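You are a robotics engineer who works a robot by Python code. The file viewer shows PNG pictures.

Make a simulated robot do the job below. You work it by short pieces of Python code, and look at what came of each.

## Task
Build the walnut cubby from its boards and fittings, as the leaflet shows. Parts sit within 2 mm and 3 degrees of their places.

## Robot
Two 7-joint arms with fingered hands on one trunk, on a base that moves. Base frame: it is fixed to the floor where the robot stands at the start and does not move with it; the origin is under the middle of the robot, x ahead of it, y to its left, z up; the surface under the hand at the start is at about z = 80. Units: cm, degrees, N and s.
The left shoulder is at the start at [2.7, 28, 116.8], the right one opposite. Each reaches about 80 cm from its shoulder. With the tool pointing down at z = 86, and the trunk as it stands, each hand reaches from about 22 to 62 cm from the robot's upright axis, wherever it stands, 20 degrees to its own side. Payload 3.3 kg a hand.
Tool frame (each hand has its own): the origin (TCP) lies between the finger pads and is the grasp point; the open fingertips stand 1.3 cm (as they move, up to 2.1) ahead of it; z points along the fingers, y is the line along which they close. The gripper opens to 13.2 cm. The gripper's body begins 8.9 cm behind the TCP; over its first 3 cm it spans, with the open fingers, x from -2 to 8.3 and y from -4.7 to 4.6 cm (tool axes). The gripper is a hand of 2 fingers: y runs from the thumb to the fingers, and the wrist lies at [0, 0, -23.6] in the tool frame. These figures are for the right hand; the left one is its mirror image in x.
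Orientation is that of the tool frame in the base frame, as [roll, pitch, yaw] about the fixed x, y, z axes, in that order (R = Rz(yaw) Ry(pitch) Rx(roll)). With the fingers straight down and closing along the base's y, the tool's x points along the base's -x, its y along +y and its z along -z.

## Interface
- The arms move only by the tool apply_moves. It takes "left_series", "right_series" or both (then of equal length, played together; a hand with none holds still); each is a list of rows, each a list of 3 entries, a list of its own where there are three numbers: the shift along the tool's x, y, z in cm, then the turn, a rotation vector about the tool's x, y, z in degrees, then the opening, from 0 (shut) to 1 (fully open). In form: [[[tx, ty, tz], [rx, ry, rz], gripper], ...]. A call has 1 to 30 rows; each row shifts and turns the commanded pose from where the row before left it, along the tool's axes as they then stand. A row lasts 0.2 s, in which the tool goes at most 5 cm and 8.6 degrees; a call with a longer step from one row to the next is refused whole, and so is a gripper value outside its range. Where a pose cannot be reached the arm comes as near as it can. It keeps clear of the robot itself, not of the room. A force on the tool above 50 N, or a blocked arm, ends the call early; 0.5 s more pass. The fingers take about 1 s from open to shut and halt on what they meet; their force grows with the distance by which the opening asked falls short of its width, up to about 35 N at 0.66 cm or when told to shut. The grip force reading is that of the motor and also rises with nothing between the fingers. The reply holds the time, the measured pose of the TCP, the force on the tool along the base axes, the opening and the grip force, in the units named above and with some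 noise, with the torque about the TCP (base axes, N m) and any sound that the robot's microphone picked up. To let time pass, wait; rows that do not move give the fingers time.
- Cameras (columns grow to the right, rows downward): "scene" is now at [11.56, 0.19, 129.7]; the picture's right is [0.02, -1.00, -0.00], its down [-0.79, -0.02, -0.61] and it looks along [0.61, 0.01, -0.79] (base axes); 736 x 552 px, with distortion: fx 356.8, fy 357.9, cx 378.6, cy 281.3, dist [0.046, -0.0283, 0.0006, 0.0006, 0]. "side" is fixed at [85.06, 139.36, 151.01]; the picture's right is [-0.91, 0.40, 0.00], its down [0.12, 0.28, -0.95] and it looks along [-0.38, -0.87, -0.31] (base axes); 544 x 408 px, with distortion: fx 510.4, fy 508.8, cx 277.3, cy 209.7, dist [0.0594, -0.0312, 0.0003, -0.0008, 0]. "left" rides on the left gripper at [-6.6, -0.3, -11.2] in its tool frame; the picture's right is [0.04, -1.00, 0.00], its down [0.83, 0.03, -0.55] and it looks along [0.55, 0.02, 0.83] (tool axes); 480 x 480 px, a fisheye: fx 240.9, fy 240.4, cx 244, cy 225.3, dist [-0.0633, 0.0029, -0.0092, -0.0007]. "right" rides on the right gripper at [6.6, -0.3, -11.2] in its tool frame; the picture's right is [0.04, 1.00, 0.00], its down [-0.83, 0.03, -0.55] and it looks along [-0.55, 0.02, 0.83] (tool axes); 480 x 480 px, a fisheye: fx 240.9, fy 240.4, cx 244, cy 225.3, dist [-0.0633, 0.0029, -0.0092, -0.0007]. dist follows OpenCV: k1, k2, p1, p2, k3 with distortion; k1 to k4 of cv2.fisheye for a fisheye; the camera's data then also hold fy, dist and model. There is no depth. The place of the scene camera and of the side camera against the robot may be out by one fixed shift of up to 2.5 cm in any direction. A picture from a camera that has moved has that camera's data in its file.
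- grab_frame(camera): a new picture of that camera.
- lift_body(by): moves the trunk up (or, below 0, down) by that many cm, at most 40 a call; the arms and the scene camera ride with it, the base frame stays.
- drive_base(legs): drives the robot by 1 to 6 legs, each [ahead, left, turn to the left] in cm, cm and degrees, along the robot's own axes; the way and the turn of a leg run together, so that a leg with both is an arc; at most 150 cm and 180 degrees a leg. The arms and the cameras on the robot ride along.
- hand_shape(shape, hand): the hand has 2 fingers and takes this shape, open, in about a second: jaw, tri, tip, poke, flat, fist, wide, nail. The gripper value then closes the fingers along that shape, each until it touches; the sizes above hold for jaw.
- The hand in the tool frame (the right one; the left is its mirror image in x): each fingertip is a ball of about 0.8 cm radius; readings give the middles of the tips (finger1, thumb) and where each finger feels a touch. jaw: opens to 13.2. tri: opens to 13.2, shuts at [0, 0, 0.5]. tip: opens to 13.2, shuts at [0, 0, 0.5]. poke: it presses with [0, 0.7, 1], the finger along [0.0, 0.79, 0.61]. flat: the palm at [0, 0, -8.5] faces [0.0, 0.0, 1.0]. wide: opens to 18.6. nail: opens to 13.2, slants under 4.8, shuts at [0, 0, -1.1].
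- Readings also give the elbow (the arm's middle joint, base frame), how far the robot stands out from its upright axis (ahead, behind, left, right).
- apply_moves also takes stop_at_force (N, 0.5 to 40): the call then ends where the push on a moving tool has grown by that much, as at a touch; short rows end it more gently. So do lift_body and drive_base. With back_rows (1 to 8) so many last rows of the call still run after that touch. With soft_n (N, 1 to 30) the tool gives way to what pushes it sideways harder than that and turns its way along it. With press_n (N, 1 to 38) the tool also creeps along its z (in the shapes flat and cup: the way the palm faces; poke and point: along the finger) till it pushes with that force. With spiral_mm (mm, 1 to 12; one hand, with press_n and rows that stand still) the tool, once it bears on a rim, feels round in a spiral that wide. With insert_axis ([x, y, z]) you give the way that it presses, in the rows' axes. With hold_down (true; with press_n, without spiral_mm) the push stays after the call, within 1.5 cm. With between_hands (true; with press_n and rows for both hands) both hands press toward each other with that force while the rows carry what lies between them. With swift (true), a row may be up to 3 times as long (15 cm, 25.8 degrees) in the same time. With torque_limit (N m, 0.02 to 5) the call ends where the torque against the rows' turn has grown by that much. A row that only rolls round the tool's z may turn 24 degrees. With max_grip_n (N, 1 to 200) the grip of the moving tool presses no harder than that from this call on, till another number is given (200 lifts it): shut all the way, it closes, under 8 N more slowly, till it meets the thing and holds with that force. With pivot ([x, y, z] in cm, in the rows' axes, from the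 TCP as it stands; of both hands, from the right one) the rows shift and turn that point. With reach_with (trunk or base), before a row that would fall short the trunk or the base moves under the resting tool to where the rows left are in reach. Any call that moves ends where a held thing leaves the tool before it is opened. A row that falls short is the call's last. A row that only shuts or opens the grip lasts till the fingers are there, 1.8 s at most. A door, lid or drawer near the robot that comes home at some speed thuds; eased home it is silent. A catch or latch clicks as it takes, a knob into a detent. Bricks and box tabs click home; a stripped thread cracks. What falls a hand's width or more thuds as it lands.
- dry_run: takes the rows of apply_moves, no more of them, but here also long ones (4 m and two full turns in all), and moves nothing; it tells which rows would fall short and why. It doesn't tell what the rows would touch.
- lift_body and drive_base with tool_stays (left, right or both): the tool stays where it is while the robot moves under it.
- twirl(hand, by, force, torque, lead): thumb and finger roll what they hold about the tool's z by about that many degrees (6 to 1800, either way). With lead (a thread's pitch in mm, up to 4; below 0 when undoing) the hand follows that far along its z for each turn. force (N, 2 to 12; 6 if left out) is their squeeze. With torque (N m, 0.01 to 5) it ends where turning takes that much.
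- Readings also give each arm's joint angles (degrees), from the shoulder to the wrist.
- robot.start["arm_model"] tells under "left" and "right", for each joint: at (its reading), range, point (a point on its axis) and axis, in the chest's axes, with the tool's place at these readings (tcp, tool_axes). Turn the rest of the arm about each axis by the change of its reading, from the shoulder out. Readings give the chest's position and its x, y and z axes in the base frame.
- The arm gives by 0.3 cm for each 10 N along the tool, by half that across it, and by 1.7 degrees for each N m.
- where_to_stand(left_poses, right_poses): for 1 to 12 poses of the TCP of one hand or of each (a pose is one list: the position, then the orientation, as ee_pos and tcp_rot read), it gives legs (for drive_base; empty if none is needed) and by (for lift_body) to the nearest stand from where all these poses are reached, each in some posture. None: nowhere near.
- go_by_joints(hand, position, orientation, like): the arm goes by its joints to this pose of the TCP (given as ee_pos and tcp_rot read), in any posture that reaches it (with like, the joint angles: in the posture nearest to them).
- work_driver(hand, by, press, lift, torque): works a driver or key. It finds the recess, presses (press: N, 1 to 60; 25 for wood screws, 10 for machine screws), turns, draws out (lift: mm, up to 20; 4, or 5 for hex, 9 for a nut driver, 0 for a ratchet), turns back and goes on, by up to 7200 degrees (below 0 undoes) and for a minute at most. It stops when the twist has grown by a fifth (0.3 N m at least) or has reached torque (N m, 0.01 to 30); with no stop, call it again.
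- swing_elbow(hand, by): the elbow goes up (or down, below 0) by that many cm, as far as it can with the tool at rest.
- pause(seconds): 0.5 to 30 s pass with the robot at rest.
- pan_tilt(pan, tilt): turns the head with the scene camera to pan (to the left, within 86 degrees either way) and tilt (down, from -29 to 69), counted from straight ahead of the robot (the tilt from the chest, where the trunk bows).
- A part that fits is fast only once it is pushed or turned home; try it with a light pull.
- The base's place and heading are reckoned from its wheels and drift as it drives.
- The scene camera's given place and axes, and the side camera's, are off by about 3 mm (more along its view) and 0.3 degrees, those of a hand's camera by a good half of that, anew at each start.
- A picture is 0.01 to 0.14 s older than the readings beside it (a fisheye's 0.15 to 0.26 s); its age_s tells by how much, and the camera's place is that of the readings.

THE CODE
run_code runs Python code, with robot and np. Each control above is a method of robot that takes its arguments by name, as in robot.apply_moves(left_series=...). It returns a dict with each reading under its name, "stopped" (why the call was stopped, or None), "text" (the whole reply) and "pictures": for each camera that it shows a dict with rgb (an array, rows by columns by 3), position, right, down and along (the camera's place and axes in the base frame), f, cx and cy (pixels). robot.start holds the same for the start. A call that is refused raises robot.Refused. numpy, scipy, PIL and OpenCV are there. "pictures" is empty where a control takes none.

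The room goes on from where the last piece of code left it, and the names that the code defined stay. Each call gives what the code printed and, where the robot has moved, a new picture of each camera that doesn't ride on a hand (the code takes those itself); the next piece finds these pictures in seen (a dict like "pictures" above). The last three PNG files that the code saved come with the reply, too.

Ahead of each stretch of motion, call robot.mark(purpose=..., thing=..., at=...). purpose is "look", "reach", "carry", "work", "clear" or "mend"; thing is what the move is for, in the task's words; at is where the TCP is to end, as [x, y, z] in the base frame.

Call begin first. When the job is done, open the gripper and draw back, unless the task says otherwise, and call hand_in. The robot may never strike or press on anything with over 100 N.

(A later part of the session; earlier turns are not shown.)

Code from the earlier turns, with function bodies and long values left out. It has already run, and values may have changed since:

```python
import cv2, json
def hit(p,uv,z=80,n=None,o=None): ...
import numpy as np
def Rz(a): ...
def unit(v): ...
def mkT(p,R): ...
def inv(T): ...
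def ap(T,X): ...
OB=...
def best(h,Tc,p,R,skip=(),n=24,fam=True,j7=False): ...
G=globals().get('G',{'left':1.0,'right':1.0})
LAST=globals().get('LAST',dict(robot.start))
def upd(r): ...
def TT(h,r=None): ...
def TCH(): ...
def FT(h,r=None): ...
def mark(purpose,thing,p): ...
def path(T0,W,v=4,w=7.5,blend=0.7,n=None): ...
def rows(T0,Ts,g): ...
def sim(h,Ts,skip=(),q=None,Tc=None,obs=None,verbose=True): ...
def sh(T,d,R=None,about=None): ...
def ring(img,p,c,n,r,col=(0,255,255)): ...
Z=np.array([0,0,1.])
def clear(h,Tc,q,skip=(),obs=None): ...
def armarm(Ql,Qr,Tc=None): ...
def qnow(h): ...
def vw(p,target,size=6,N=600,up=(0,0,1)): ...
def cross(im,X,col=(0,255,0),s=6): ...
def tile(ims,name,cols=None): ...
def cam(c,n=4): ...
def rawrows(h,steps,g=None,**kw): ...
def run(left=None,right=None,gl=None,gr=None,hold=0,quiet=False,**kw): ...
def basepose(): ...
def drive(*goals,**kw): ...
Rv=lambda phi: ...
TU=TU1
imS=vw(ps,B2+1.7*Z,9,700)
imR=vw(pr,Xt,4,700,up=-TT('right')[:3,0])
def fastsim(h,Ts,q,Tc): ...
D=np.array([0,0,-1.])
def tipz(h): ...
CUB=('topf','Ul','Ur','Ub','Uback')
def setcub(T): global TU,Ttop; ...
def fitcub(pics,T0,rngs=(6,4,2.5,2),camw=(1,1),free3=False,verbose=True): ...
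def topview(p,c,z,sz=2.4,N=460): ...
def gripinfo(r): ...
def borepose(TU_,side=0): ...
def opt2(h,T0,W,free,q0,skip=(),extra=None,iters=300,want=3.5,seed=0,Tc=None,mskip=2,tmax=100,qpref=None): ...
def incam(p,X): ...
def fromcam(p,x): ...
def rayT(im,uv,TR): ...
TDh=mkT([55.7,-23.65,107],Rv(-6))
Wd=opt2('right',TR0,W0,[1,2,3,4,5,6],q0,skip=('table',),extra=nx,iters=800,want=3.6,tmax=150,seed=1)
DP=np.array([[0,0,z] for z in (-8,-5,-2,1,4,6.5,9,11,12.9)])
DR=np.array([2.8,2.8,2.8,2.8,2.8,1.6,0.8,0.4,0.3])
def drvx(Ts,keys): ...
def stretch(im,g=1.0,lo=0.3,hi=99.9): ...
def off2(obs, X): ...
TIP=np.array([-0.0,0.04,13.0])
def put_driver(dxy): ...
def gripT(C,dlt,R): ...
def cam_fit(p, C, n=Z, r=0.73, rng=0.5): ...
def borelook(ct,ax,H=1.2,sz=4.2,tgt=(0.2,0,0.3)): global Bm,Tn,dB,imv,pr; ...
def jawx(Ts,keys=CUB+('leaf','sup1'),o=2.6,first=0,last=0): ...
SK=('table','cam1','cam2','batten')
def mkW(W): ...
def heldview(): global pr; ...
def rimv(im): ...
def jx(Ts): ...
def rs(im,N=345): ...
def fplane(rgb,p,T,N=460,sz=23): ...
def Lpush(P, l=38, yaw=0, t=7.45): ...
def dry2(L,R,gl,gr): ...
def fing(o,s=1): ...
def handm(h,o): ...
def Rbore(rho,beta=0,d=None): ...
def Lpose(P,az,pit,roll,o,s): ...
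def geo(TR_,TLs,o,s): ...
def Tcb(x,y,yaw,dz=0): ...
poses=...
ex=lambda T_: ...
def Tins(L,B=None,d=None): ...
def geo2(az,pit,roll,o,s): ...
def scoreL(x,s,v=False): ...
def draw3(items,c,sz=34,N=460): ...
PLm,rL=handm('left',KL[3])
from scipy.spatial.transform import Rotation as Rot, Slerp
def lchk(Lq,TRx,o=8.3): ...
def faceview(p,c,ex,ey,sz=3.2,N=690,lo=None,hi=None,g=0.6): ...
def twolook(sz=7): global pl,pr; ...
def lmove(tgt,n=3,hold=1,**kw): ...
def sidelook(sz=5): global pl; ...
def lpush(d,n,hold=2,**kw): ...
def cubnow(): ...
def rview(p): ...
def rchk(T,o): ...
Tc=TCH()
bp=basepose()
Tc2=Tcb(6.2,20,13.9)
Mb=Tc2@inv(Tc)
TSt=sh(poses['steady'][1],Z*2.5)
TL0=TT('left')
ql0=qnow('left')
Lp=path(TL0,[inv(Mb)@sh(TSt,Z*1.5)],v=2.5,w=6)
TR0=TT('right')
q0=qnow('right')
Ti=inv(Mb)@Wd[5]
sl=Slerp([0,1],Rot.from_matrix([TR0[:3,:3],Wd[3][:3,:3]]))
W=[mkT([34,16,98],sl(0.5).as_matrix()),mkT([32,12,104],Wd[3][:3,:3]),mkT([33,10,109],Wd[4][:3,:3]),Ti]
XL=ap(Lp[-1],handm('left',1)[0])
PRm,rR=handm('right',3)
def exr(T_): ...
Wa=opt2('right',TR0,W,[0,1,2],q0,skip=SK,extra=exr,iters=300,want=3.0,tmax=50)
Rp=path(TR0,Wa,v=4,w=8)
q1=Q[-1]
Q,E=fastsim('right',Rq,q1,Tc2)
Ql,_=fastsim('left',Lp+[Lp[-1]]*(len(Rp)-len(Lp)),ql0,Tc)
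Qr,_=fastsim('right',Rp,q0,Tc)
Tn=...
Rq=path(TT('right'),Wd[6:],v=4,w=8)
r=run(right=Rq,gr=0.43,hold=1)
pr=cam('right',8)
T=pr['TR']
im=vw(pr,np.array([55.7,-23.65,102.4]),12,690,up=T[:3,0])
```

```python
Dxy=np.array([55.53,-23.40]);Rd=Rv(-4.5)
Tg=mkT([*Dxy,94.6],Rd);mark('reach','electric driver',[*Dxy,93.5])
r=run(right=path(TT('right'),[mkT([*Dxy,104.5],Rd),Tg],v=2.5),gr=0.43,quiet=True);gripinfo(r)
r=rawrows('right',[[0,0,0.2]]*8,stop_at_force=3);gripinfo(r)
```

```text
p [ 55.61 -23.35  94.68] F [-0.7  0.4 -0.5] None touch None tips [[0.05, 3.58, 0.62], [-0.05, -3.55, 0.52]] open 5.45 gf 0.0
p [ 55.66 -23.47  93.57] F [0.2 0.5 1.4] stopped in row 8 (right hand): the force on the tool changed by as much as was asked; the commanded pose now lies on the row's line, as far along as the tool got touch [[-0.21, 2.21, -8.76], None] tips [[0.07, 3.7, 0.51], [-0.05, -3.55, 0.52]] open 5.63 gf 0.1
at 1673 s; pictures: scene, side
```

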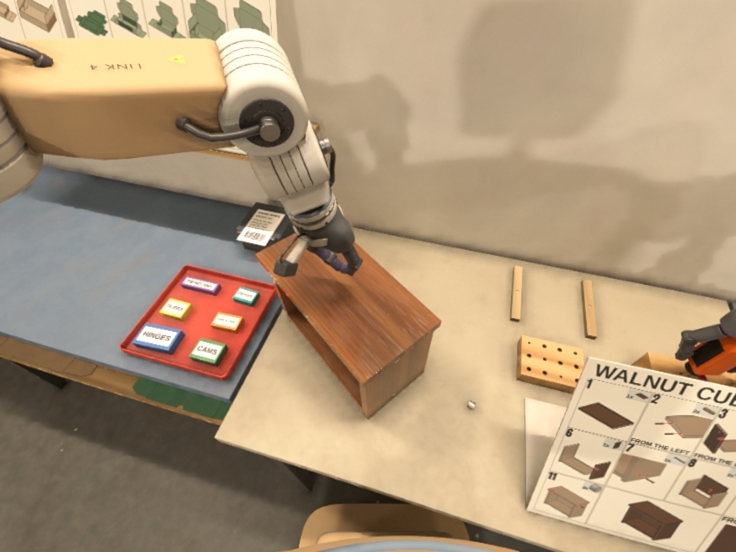

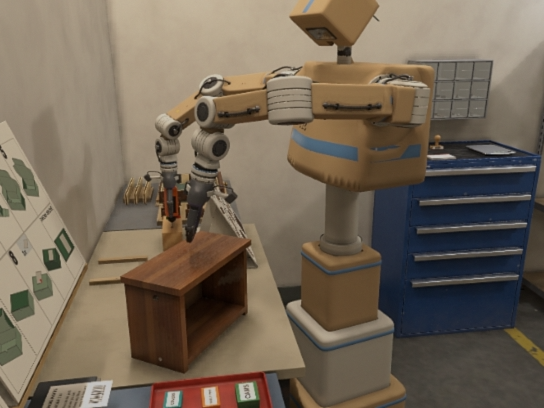

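```python
r=rawrows('right',[np.zeros(3)]*2,g=0.0,max_grip_n=200);G['right']=0.0;gripinfo(r)
TR0=TT('right');q0=qnow('right');Tc=TCH();Tgrab=TR0.copy();print(DP,DR)
setcub(Tn);B0,dB0=borepose(TU,0)
def Tdr(gap,rho): 
    R=Rbore(rho);return mkT(B0-dB0*gap-R@TIP,R)
for rho in (0,-30,-60,-100,-130,180):
    x=best('right',Tc,Tdr(1,rho)[:3,3],Tdr(1,rho)[:3,:3],skip=SK,n=20);print(rho,x[0],None if x[1] is None else x[1].round(),x[2][:2] if x[2] else None)
```

```text
p [ 55.62 -23.45  93.49] F [0.2 1.4 1.5] None touch [[-0.08, 2.3, 0.44], [0.09, -1.99, 0.39]] tips [[0.01, 2.83, 0.37], [0.0, -2.53, 0.43]] open 3.99 gf 35.0
[[ 0.   0.  -8. ]
 [ 0.   0.  -5. ]
 [ 0.   0.  -2. ]
 [ 0.   0.   1. ]
 [ 0.   0.   4. ]
 [ 0.   0.   6.5]
 [ 0.   0.   9. ]
 [ 0.   0.  11. ]
 [ 0.   0.  12.9]] [2.8 2.8 2.8 2.8 2.8 1.6 0.8 0.4 0.3]
0 21.017764976599004 [  2.  37. -94.  93.  59.  20. 118.] (np.float64(5.3), 'self')
-30 24.49535954607563 [ -1.  37. -88.  94.  54.  21. 146.] (np.float64(6.1), 'leaf')
-60 24.66740178628298 [-31.  22. -28.  98.  -5.  30. 149.] (np.float64(6.2), 'sup1')
-100 12.922881819958247 [-35.   3.   1.  95. -44.  24. 172.] (np.float64(3.2), 'leaf')
-130 10.60495945707362 [ -30.   25.  -33.   98.    1.   30. -138.] (np.float64(2.7), 'leaf')
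180 24.136988496307097 [-10.  37. -73.  96.  41.  25. -70.] (np.float64(6.0), 'leaf')
at 1674 s; pictures: scene, side
```

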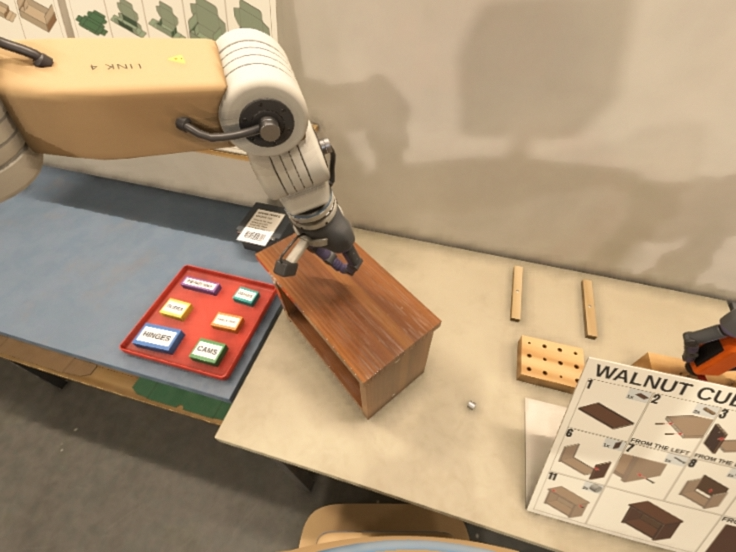

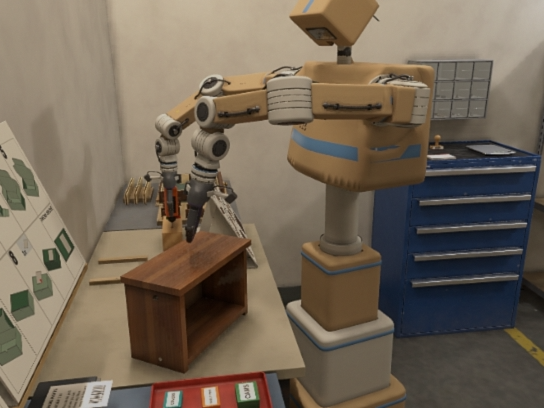

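```python
TLn=TT('left');XL=ap(TLn,handm('left',0.5)[0]);qL=qnow('left')
Tl=sh(TR0,Z*10.5)
def exd(T_,last=2):
    e=drvx(T_,CUB+('leaf','sup1','green','table'));e[-last:]+=2
    return np.minimum(e,[ (np.linalg.norm(ap(T,DP)[:,None]-XL[None],axis=-1)-DR[:,None]-rL[None]).min() for T in T_])
Q,E=fastsim('right',path(TR0,[Tl]),q0,Tc);ql_=Q[-1];print(ql_.round(),[k for k in OB])
BEST={}
for rho in (180,130):
    Te=Tdr(2.5,rho);sl=Slerp([0,1],Rot.from_matrix([Tl[:3,:3],Te[:3,:3]]))
    W=[mkT(p,sl(f).as_matrix()) for p,f in (([55,-8,106],0.12),([50,8,108],0.35),([38,12,106],0.62),([30,10,101],0.86))]+[Tdr(5.5,rho),Te]
    BEST[rho]=opt2('right',Tl,W,[0,1,2,3],ql_,skip=SK+('drv',),extra=exd,iters=500,want=3.0,tmax=70)
```

```text
[ 105.   60. -127.   73.  -69.   14. -148.] ['leaf', 'sup1', 'sup2', 'wall', 'table', 'table2', 'drv', 'green', 'holder', 'block', 'tray', 'sup1b', 'printer', 'Ub', 'Ul', 'Ur', 'cam1', 'cam2', 'Uback', 'topf', 'batten']
J 15.7 L 20 clear 0.0 leaf@9 extra 2.4 margin 14 err 0.0 [   5.   38. -101.   93.   65.   19.  -60.]
J 2.3 L 19 clear 3.0 leaf@9 extra 3.3 margin 14 err 0.0 [   6.   37. -104.   92.   67.   18.  -59.]
J 35.6 L 24 clear -1.6 leaf@10 extra 1.3 margin 9 err 0.0 [-11.  38. -75.  96.  43.  27. -19.]
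J 2.8 L 23 clear 3.3 self@12 extra 4.3 margin 15 err 0.0 [  1.  38. -95.  93.  60.  21. -12.]
at 1674 s; pictures: none, as the robot has not moved
```

```python
RHO=180;Wv=BEST[RHO]
Ts=path(TR0,[sh(TR0,Z*7.5),Tl],v=2.5)+path(Tl,Wv,v=4,w=7.5);print(len(Ts));sim('right',Ts,skip=SK+('drv',));print(exd(Ts)[5:].round(1))
for T in Ts[4::2]: print(np.round(T[:3,3],1),'tip',ap(T,TIP).round(1),np.round(T[:3,2],2),np.round(T[:3,0],2))
Q,E=fastsim('right',Ts,q0,Tc);armarm(np.tile(qL,(len(Q),1)),Q)
print(robot.dry_run(right_series=rows(TR0,Ts[1::2]+[Ts[-1]],np.zeros(len(Ts[1::2])+1)))['text'])
```

```text
28
sim right n 28 err 0.0@23 clear 0.9 green@0 margin 13 j4@21 qend [   6.   37. -103.   92.   67.   18.  -59.]
[4.3 5.8 8.3 7.8 7.1 6.3 5.2 4.2 3.2 3.1 4.8 6.2 6.3 6.1 6.1 5.8 5.3 4.8 4.3 4.1 4.  5.3 4.3]
[ 55.6 -23.4 103.1] tip [ 55.7 -23.5  90.1] [ 0. -0. -1.] [ 1.   -0.08  0.  ]
[ 55.4 -22.  104.2] tip [ 55.3 -21.6  91.2] [-0.01  0.03 -1.  ] [ 0.99 -0.12 -0.01]
[ 54.4 -15.3 105. ] tip [ 53.6 -12.8  92.3] [-0.06  0.19 -0.98] [ 0.95 -0.28 -0.11]
[ 53.1  -8.4 106.8] tip [51.8 -3.8 94.7] [-0.1   0.35 -0.93] [ 0.88 -0.41 -0.25]
[ 51.6  -1.7 109.8] tip [49.5  4.7 98.7] [-0.16  0.5  -0.85] [ 0.76 -0.49 -0.43]
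[ 48.    3.8 112.5] tip [ 45.4  12.2 102.9] [-0.2   0.65 -0.74] [ 0.62 -0.5  -0.61]
[ 43.1   7.7 113.9] tip [ 40.5  17.8 106.2] [-0.19  0.78 -0.59] [ 0.47 -0.46 -0.76]
[ 39.6   9.4 111.9] tip [ 38.8  20.9 105.9] [-0.06  0.89 -0.46] [ 0.33 -0.42 -0.85]
[ 36.4  10.7 109.3] tip [ 37.7  22.9 105. ] [ 0.11  0.94 -0.33] [ 0.21 -0.35 -0.91]
[ 33.2  12.1 106.7] tip [ 36.9  24.2 104. ] [ 0.29  0.94 -0.21] [ 0.11 -0.25 -0.96]
[ 31.4  12.6 102. ] tip [ 37.4  24.1 100.9] [ 0.46  0.88 -0.09] [ 0.03 -0.11 -0.99]
[31.8 14.3 97.9] tip [39.3 24.9 97.8] [ 0.58  0.81 -0.01] [ 0.   -0.01 -1.  ]
arm-arm 26.2@18
every row is in reach
right fingertips at the last pose, as now bent (base frame): [[33.6, 10.3, 97.5], [37.1, 6.4, 97.5]]
at 1674 s; pictures: scene, side
```

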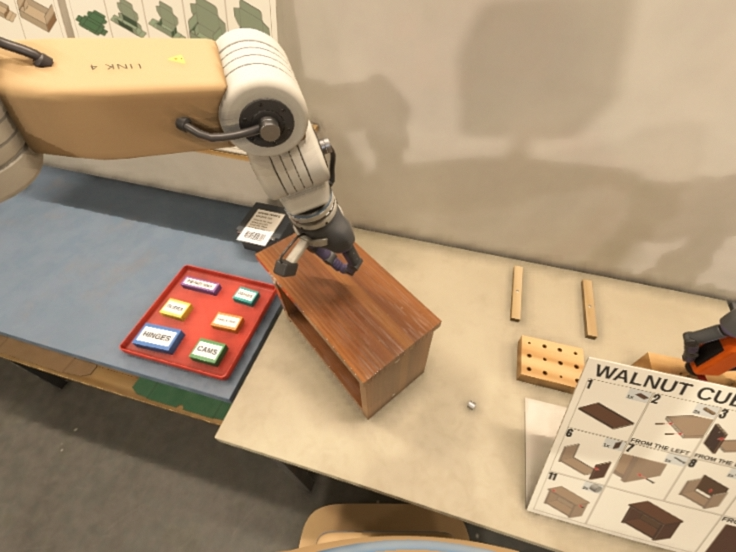

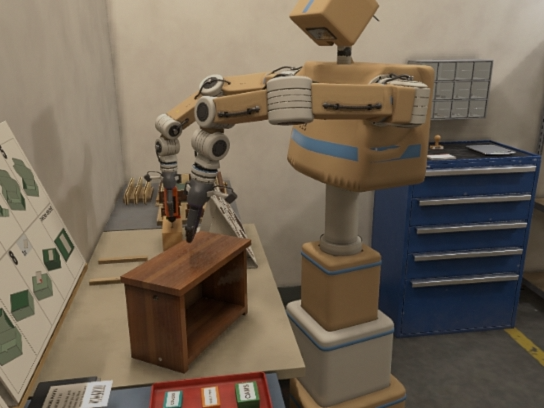

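```python
mark('carry','electric driver',Ts[-1][:3,3])
TLn=TT('left');Lp=[TLn]*16+path(TLn,[sh(TLn,-Z*2.9)],n=10)
r=run(left=Lp,right=Ts,gl=0.0,gr=0.0,hold=1);print(tipz('left'),r.get('heard'))
pr=cam('right',10);pS=cam('scene',12);TR=pr['TR']
Tn,qs_=fitcub([pr,pS],TU,rngs=(6,4,3,2),camw=(1.5,1.5));Bq,dq=borepose(Tn,0);Bm=fromcam(pr,incam(qs_[0],Bq));print(Bm.round(2),ap(inv(TR),Bm).round(2))
ims=[]
for p in (pr,pS):
    im=stretch(vw(p,Bm-dB0*1.2,8,690,up=Z),0.6);ring(im['rgb'],im,Bm,dB0,0.75,(255,255,0));cross(im,ap(TR,TIP),(0,255,0));ims.append(im)
tile(ims,'a.png')
```

```text
t 1680.8 stopped: None chest z 137.89 {'right_touch': [[-0.11, 2.51, 0.42], [0.13, -1.78, 0.41]]}
  left p [ 50.52  39.1  103.67] z [0.243, -0.066, -0.968] y [-0.26, -0.965, 0.0] F [-0.3  1.2  0.6] M [0.   0.   0.01] open 0.0 gf 35.5 tips [[-0.06, 0.48, 0.51], [0.03, -0.44, 0.23]] q [92, 6, -106, 74, -64, -3, 40]
  right p [32.23 15.23 97.42] z [0.592, 0.806, 0.001] y [-0.806, 0.592, -0.001] F [ 1.4 -0.6 -2.8] M [ 0.09 -0.03  0.02] open 3.85 gf 35.0 tips [[0.03, 2.95, 0.36], [-0.02, -2.23, 0.36]] q [5, 38, -102, 92, 66, 19, -60]
102.36134416155969 None
n 356 mad 0.11 centre [50.79 40.02] yaw 53.98 d [0.04 0.58 0.25] cams [[0.26, 0.57, 0.05, 0.05, 0.03, -0.14], [-0.27, -0.57, -0.47, 1.14, -0.39, 0.03]]
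[41.25 27.66 97.44] [ 0.    0.08 15.35]
at 1681 s; pictures: scene, side, a.png
```

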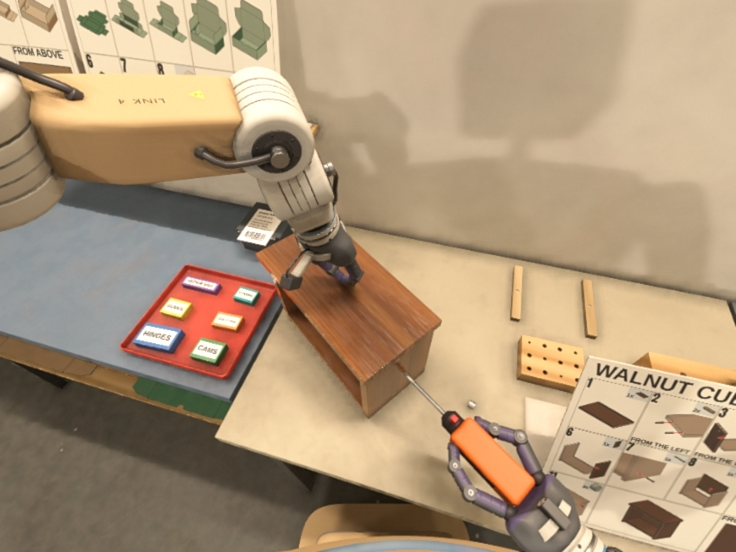

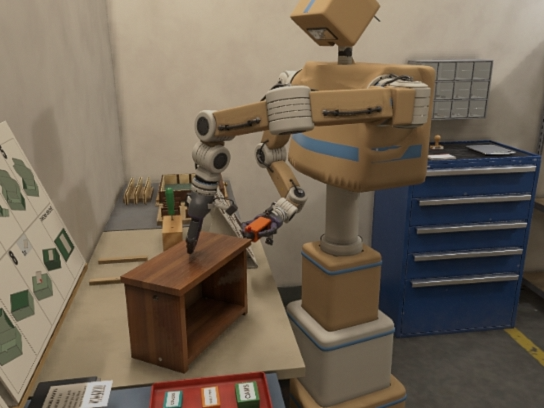

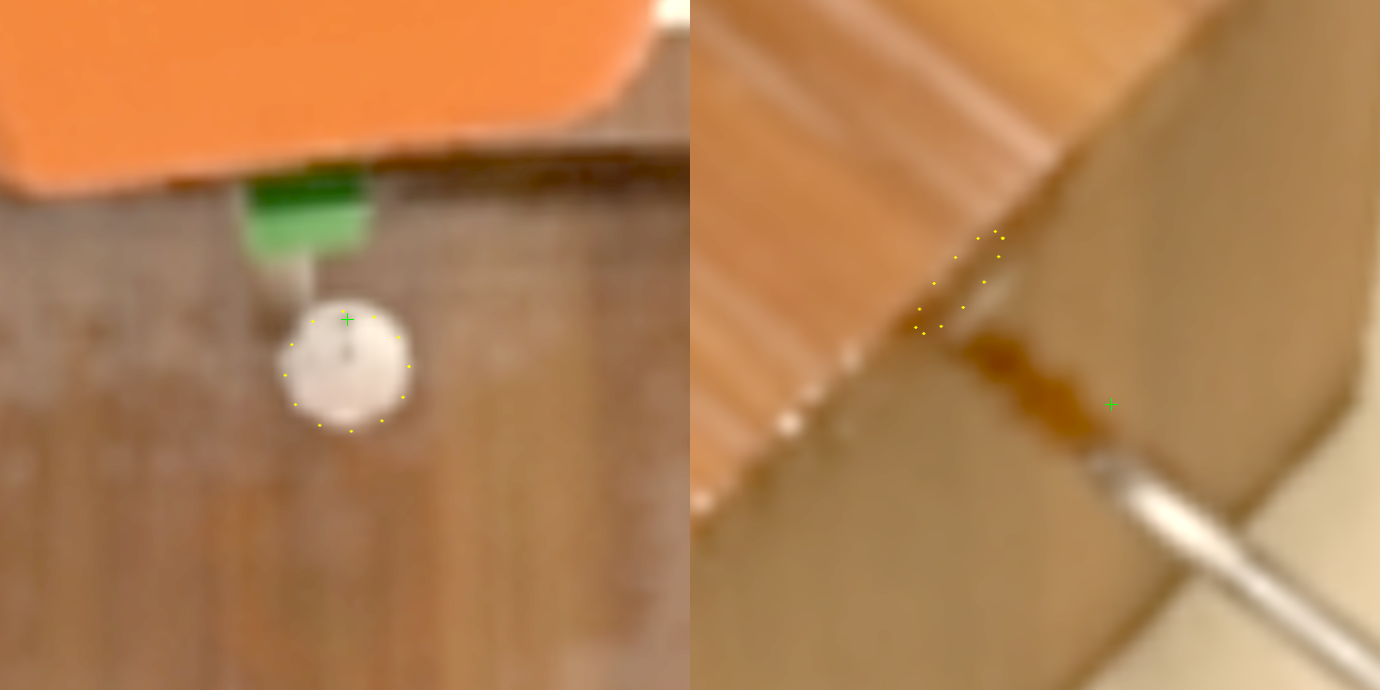

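```python
mark('work','cubby (hold it down)',TT('left')[:3,3]-Z*1.3)
ax=TT('left')[:3,:3].T@D
r=rawrows('left',[ax*0.25]*2+[np.zeros(3)]*6,press_n=18,hold_down=True,insert_axis=[float(v) for v in ax]);print(r['stopped'],FT('left')[0].round(1),tipz('left'),r['text'][:400])
def bitlook(sz=5):
    global pr,pS,imR,imS,Bm
    pr=cam('right',12);pS=cam('scene',16);TR=pr['TR'];ims=[]
    for p in (pr,pS):
        im=stretch(vw(p,Bm-dB0*0.8,sz,690,up=Z),0.7)
        ims.append(im)
    imR,imS=ims;o=[dict(i,rgb=i['rgb'].copy()) for i in ims]
    for i in o:
        for x in range(45,690,100):
            for y in range(45,690,100): cv2.circle(i['rgb'],(x,y),1,(0,255,0),-1)
    tile(o,'a.png')
bitlook()
```

```text
None [-1.1  0.3 18.4] 101.77673497676251 clock: 1682.5
left_ee_pos: [58.08, 27.46, 102.97]
left_tcp_rot: [179.9, -14.7, -27.2]
left_wrist_force: [-1.0, 0.5, 18.4]
left_mean force: [-1.29, 0.67, 19.63]
left_still pressing with: 18
left_ft_torque: [0.05, 0.07, -0.01]
left_opening: 0.0
left_grip_force: 34.7
left_shape: wide
left_fingertips: [[0.01, 0.46, 0.41], [-0.03, -0.5, 0.32]]
left_joint angles: [91.1, 6.1, -106.1, 73.3, -63.4, -3.8, 3
at 1683 s; pictures: scene, side, a.png
```

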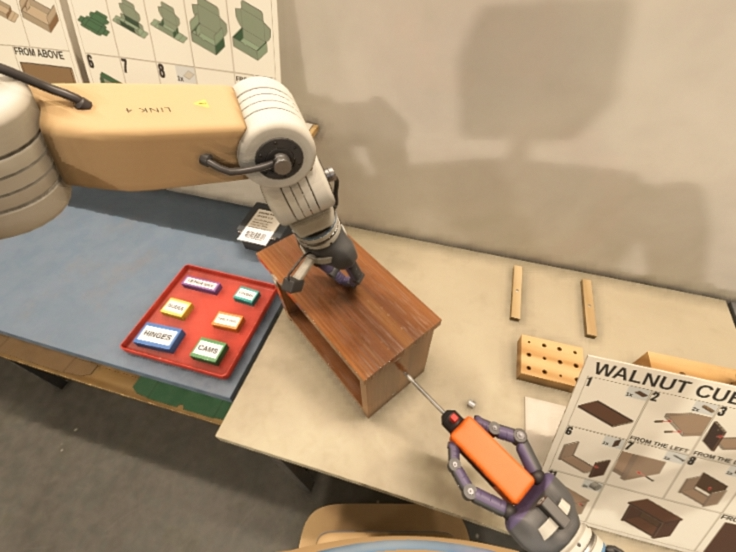

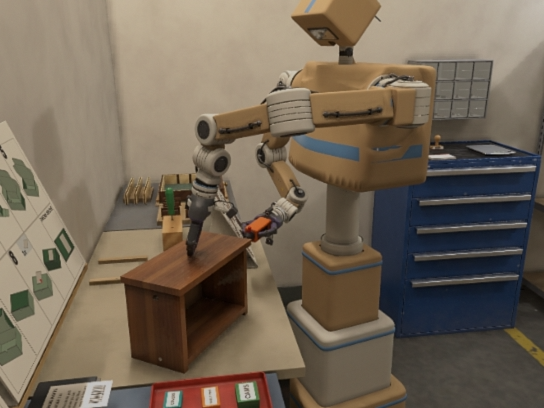

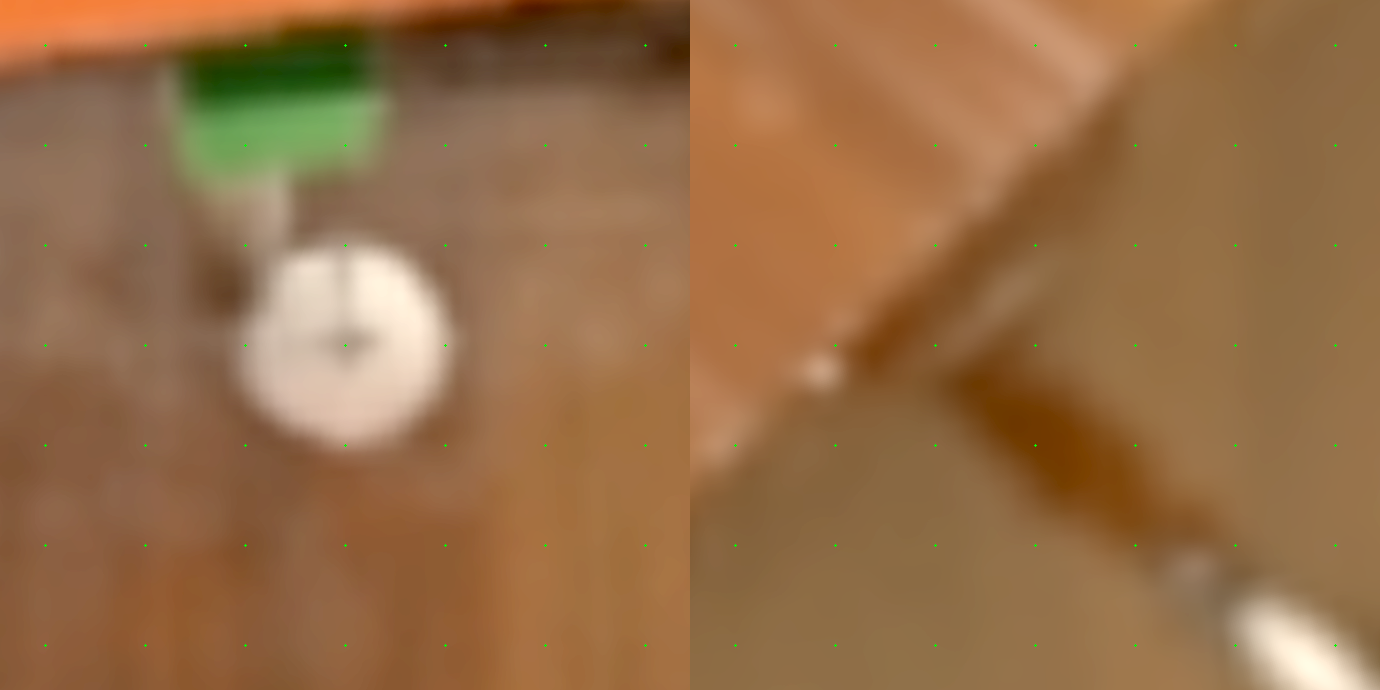

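```python
TR=pr['TR']
Bm=hit(imR,(346,345),n=dB0,o=Bm) if False else Bm
for tip in ((248,272),(240,290)):
    x=off2([(imR,tip,(346,345)),(imS,(475,548),(295,315))],Bm);print('offset: along %.2f front %.2f up %.2f'%(x@dB0,x@np.cross(Z,dB0),x[2]))
    for zz in (12.8,13.0,13.2):
        u=unit(rayT(imR,tip,TR)[1]) if False else None
Xc=hit(imR,(346,345),n=dB0,o=Bm);print('cam centre in tool',ap(inv(TR),Xc).round(2))
for tip in ((248,272),(240,290)):
    Xt=hit(imR,tip,n=TR[:3,2],o=ap(TR,[0,0,13.0]));print('tip in tool',ap(inv(TR),Xt).round(2))
```

```text
res [ 0.06 -0.05  0.03 -0.06  0.05 -0.03]
offset: along -2.22 front 0.56 up -0.01
res [ 0.1  -0.08  0.04 -0.1   0.08 -0.04]
offset: along -2.19 front 0.57 up -0.12
cam centre in tool [-0.14  0.08 15.37]
tip in tool [-0.06  0.71 13.  ]
tip in tool [ 0.07  0.76 13.  ]
at 1683 s; pictures: none, as the robot has not moved
```

```python
mark('work','cam lock',TT('right')[:3,3]+dB0*2.5)
r=rawrows('right',[[-0.06,-0.45,0.7],[-0.02,-0.15,0.7],[0,0,0.25],[0,0,0]]);gripinfo(r);print(FT('left')[0].round(1))
bitlook(4)
```

```text
p [33.64 16.02 97.5 ] F [ 0.6 -0.7 -2.8] None touch [[-0.11, 2.45, 0.38], [0.04, -1.83, 0.45]] tips [[0.03, 2.95, 0.36], [-0.02, -2.23, 0.36]] open 3.85 gf 35.3
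[-0.9 -0.6 18.6]
at 1684 s; pictures: scene, side, a.png
```

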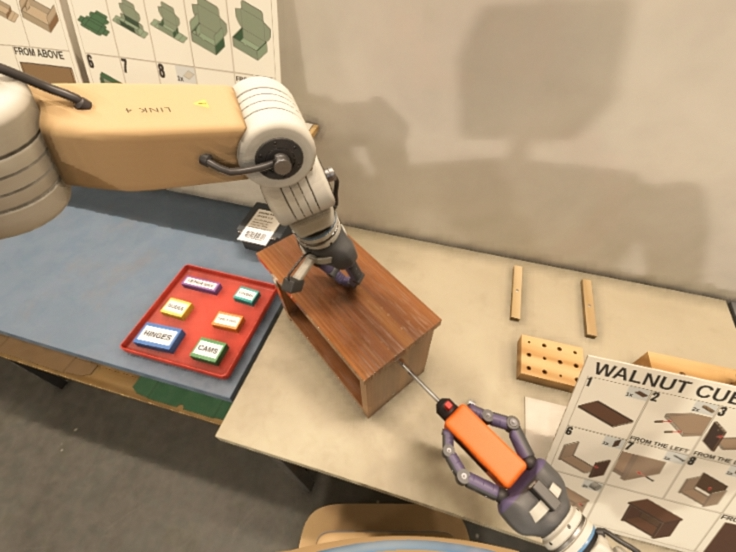

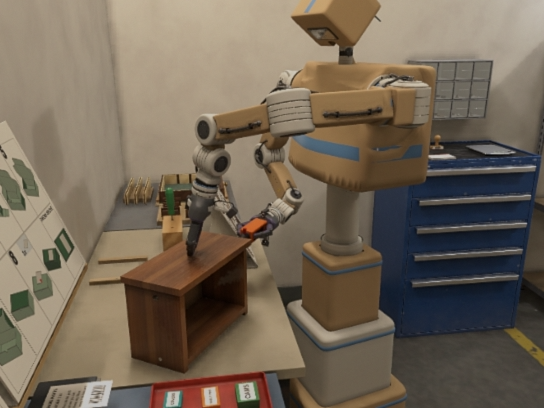

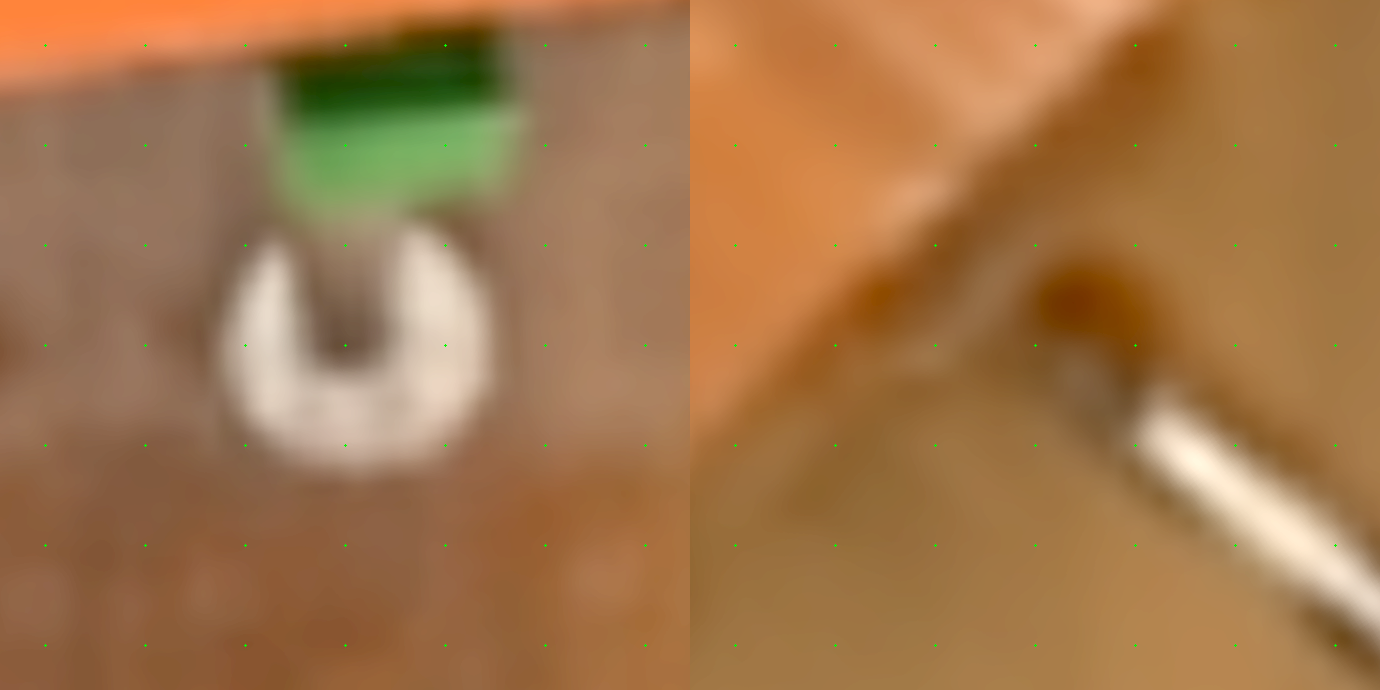

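```python
x=off2([(imR,(346,347),(357,342)),(imS,(368,355),(283,300))],Bm);print('offset: along %.2f front %.2f up %.2f'%(x@dB0,x@np.cross(Z,dB0),x[2]))
print(robot.work_driver.__doc__)
```

```text
res [ 0.06 -0.05  0.03 -0.06  0.05 -0.03]
offset: along -0.56 front -0.04 up -0.15
None
at 1684 s; pictures: none, as the robot has not moved
```

```python
r=rawrows('right',[[-0.13,-0.02,0],[0,0,0]]);gripinfo(r)
bitlook(4)
x0=TT('right')
```

```text
p [33.75 16.26 97.7 ] F [-0.1 -0.4 -2.3] None touch [[-0.11, 2.5, 0.43], [0.17, -1.75, 0.46]] tips [[0.03, 2.95, 0.36], [-0.02, -2.23, 0.36]] open 3.85 gf 34.8
at 1684 s; pictures: scene, side, a.png
```

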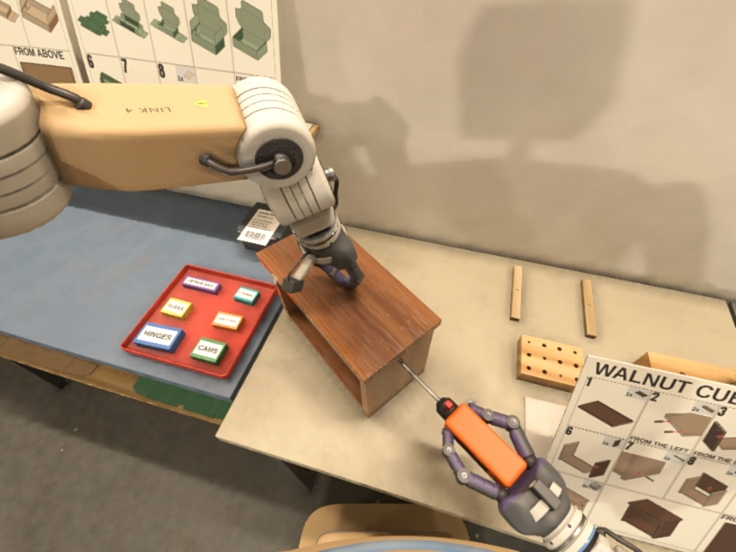

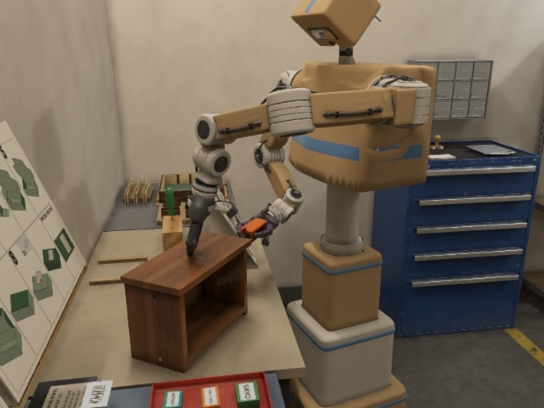

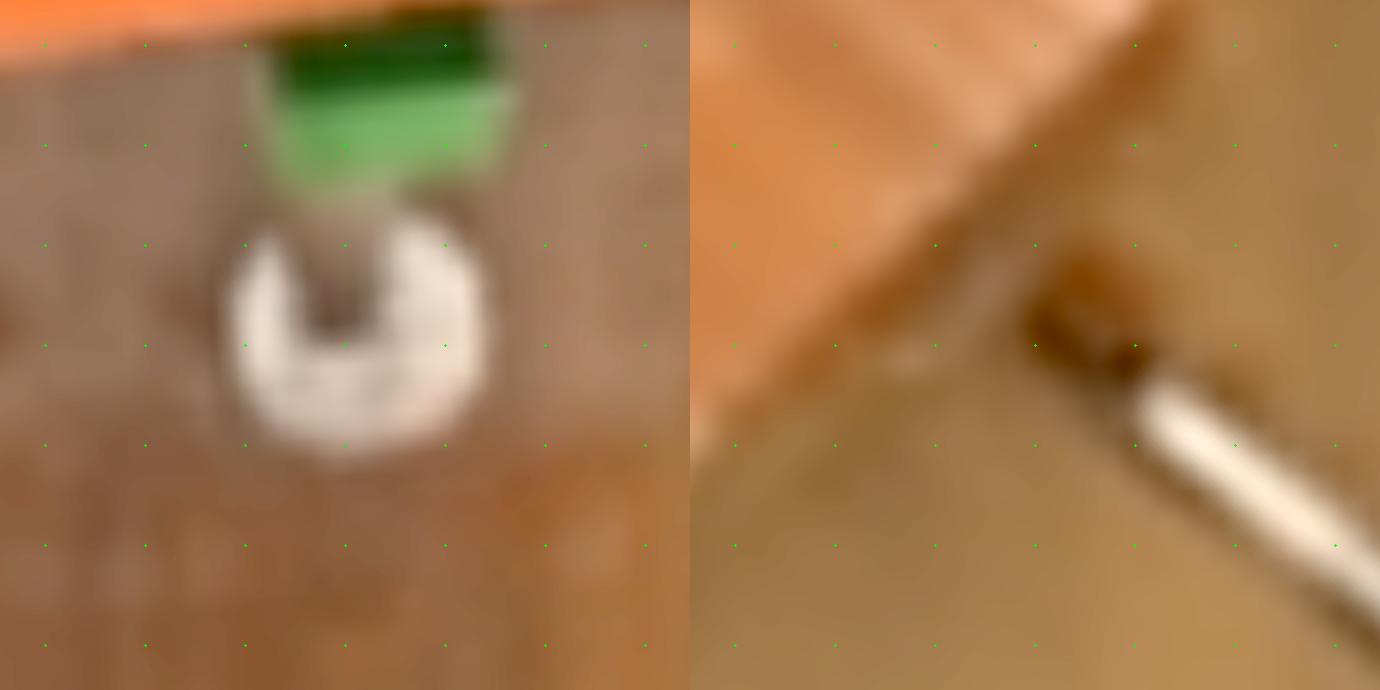

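```python
r=upd(robot.work_driver(hand='right',by=360,press=12));print(r['text'])
bitlook(4);print('moved',ap(inv(x0),TT('right')[:3,3]).round(2))
```

```text
Traceback (most recent call last):
  File "code658", line 1, in <module>
    r=upd(robot.work_driver(hand='right',by=360,press=12));print(r['text'])
          ~~~~~~~~~~~~~~~~~^^^^^^^^^^^^^^^^^^^^^^^^^^^^^^
Refused: null is not a number from 0 to 20
at 1684 s; pictures: none, as the robot has not moved
```

```python
r=upd(robot.work_driver(hand='right',by=360,press=12,lift=4));print(r['text'])
bitlook(4);print('moved',ap(inv(x0),TT('right')[:3,3]).round(2))
```

```text
clock: 1711.5
left_ee_pos: [58.04, 27.52, 103.09]
left_tcp_rot: [-179.9, -14.8, -27.1]
left_wrist_force: [1.3, 2.2, 16.9]
left_still pressing with: 18
left_ft_torque: [0.04, -0.01, 0.0]
left_opening: 0.0
left_grip_force: 35.5
left_shape: wide
left_fingertips: [[0.01, 0.46, 0.41], [-0.03, -0.5, 0.32]]
left_joint angles: [91.1, 5.9, -106.1, 73.1, -63.4, -4.0, 39.1]
left_elbow: [40.51, 47.44, 137.85]
right_ee_pos: [36.31, 9.9, 96.51]
right_tcp_rot: [0.7, 87.0, 38.7]
right_wrist_force: [-0.2, -0.2, -4.3]
right_ft_torque: [0.02, -0.08, 0.03]
right_opening: 3.85
right_grip_force: 34.8
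right_shape: jaw
right_fingertips: [[0.03, 2.95, 0.36], [-0.02, -2.23, 0.36]]
right_touch: [[-0.09, 2.4, 0.35], [0.09, -1.79, 0.39]]
right_joint angles: [1.7, 29.4, -96.7, 82.5, 67.5, 21.5, -57.1]
right_elbow: [13.91, -21.55, 111.36]
trunk travel left (down, up): [-66.1, 10.0]
robot x, y, heading: [10.16, 18.33, 1.6]
stands out: [50.9, 29.9, 35.1, 46.7]
chest position: [10.36, 18.25, 137.88]
chest axes: [[0.9996, 0.0285, -0.0031], [-0.0285, 0.9996, 0.0007], [0.0031, -0.0006, 1.0]]
head pan, tilt: [0.1, 51.9]
turned: 0.0
stopped: it turns freely and follows no thread
moved [1.19 1.18 0.37]
at 1712 s; pictures: scene, side, a.png
```

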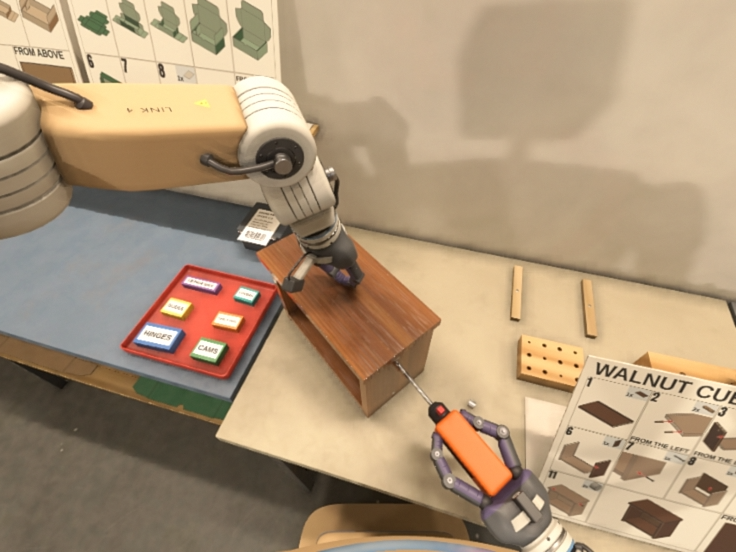

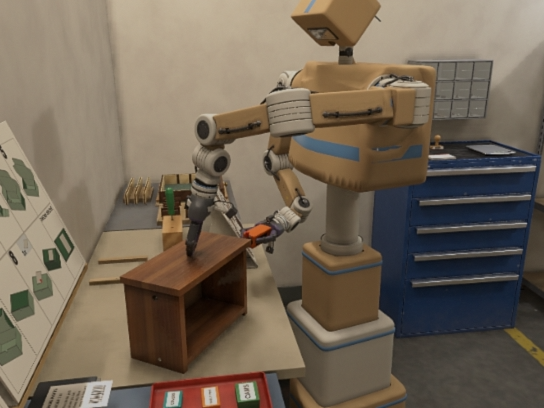

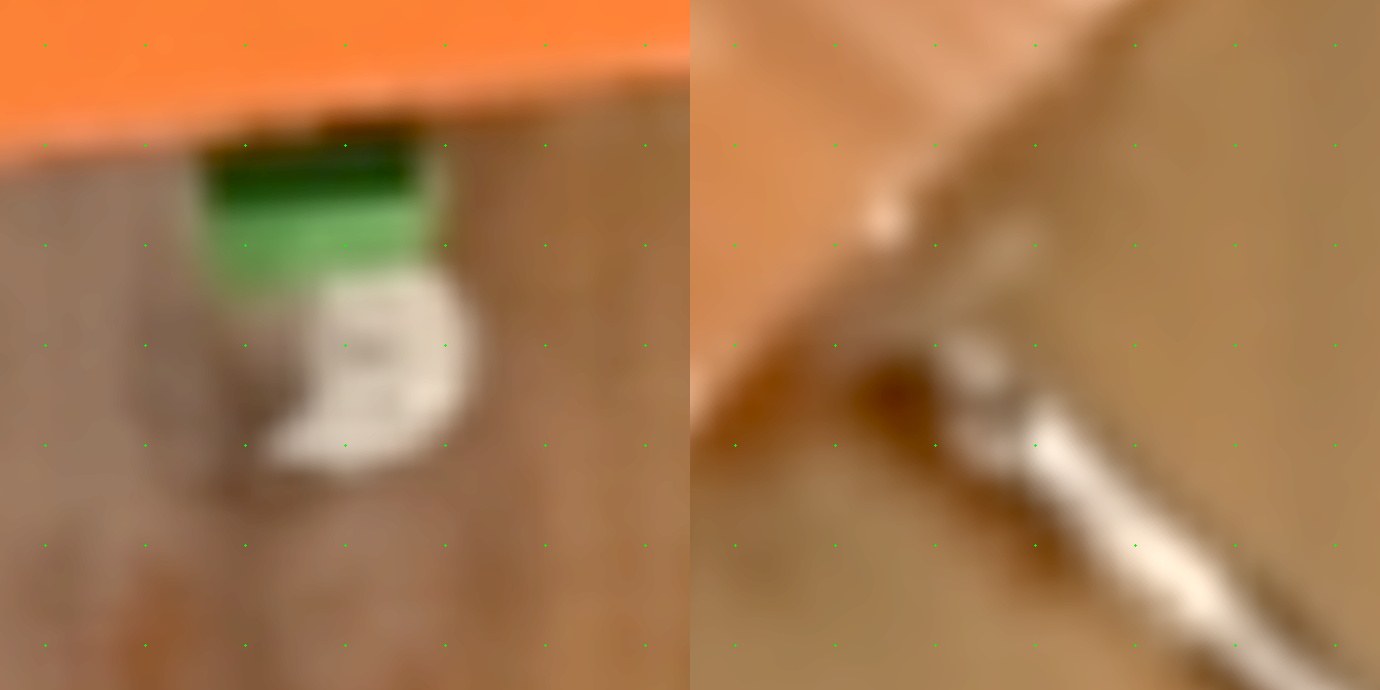

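```python
TIPn=np.array([-0.04,0.70,13.1]);T=TT('right');print('tip rel',((ap(T,TIPn)-Bm)@np.c_[dB0,np.cross(Z,dB0),Z]).round(2),FT('right')[0])
Rl=Rbore(180);Tg=mkT(Bm-dB0*2.2+Z*0.3-Rl@TIPn,Rl)
mark('look','cam lock',Tg[:3,3])
r=run(right=path(T,[sh(T,-dB0*0.8),Tg],v=0.7,w=2),hold=1,quiet=True)
bitlook(4);pr=cam('right',24);tile([faceview(pr,hit(imR,(345,345),n=dB0,o=Bm),-np.cross(Z,dB0),Z,sz=3.5,g=2.0,hi=235)],'b.png')
```

```text
tip rel [-0.15  0.33 -0.21] [-0.15 -0.24 -4.3 ]
at 1713 s; pictures: scene, side, a.png, b.png
```

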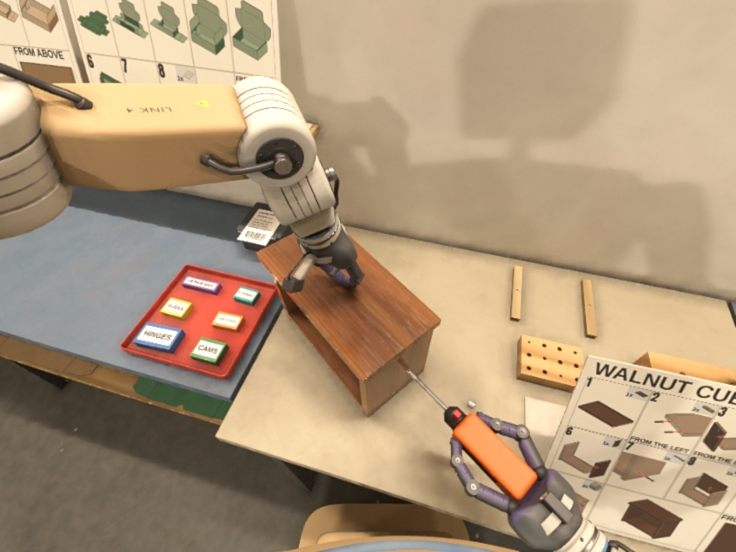

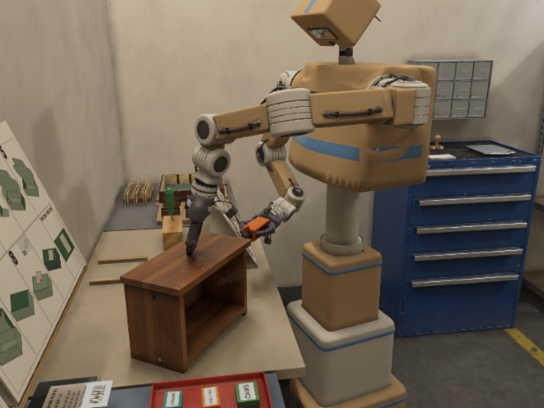

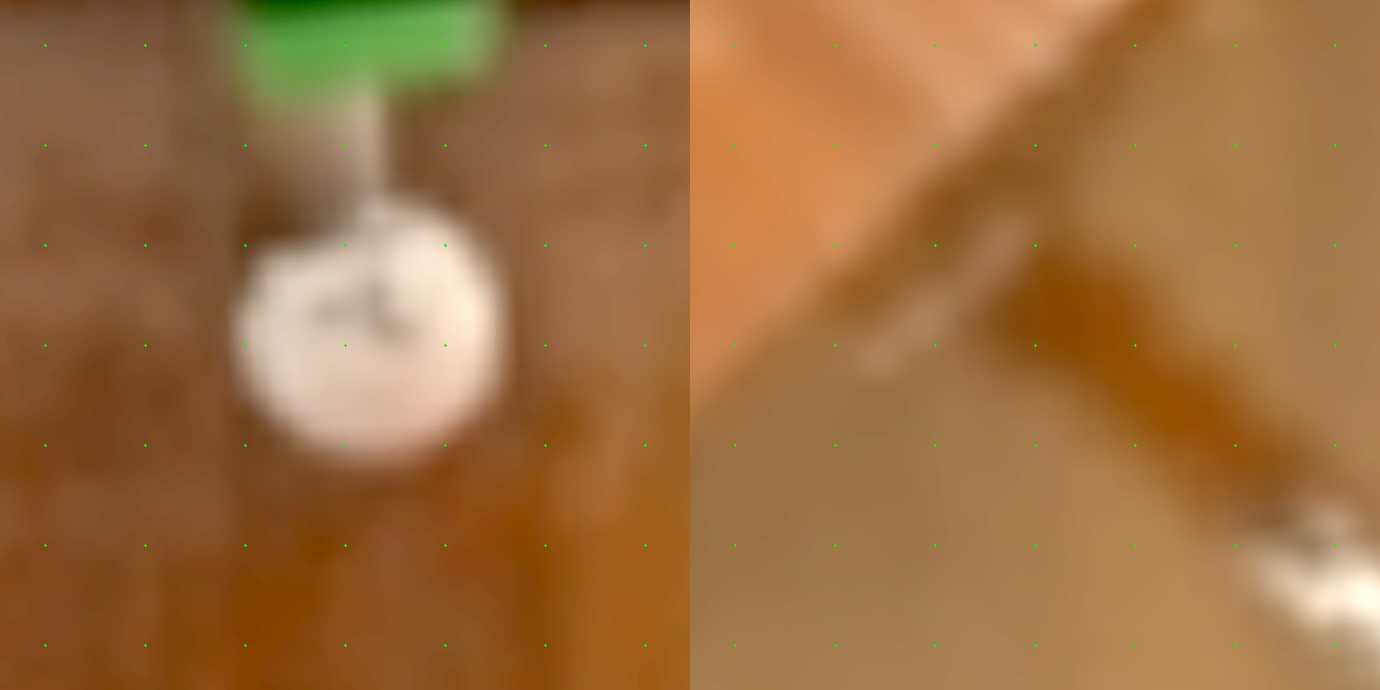

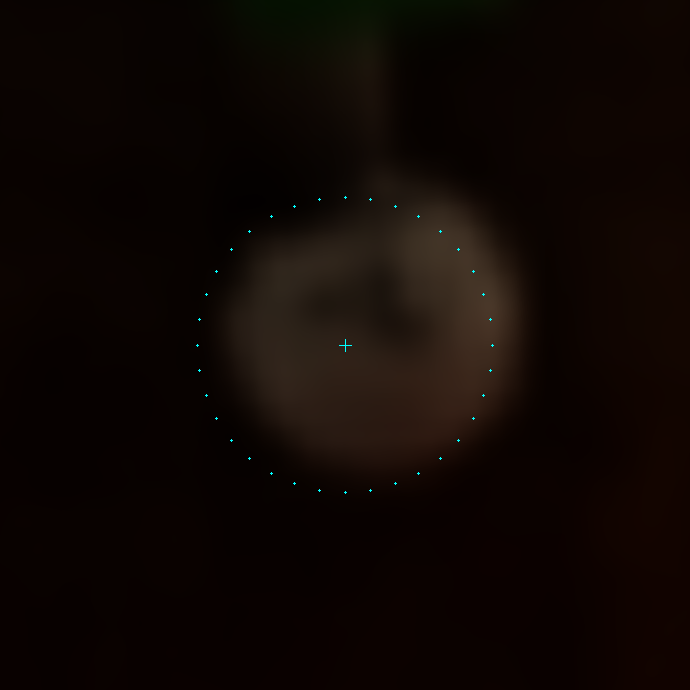

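```python
Bm=hit(imR,(368,330),n=dB0,o=Bm);TIPn=np.array([0.05,0.72,13.0]);T=TT('right')
Tg=mkT(Bm-dB0*0.3-T[:3,:3]@TIPn,T[:3,:3]);print(Bm.round(2),(Tg[:3,3]-T[:3,3]).round(2))
mark('mend','cam lock',Tg[:3,3])
r=run(right=path(T,[sh(Tg,-dB0*0.6),Tg],v=0.6),hold=2,quiet=True);gripinfo(r)
def tiprel(): return ((ap(TT('right'),TIPn)-Bm)@np.c_[dB0,np.cross(Z,dB0),Z]).round(2)
print(tiprel());bitlook(3)
```

```text
[41.33 27.59 97.73] [1.32 1.58 0.08]
p [34.15 16.49 97.81] F [-1.1 -0.2 -2.9] None touch [[-0.05, 2.45, 0.4], [0.04, -1.76, 0.37]] tips [[0.03, 2.95, 0.36], [-0.02, -2.23, 0.36]] open 3.85 gf 35.1
[-0.2  -0.09  0.05]
at 1715 s; pictures: scene, side, a.png
```

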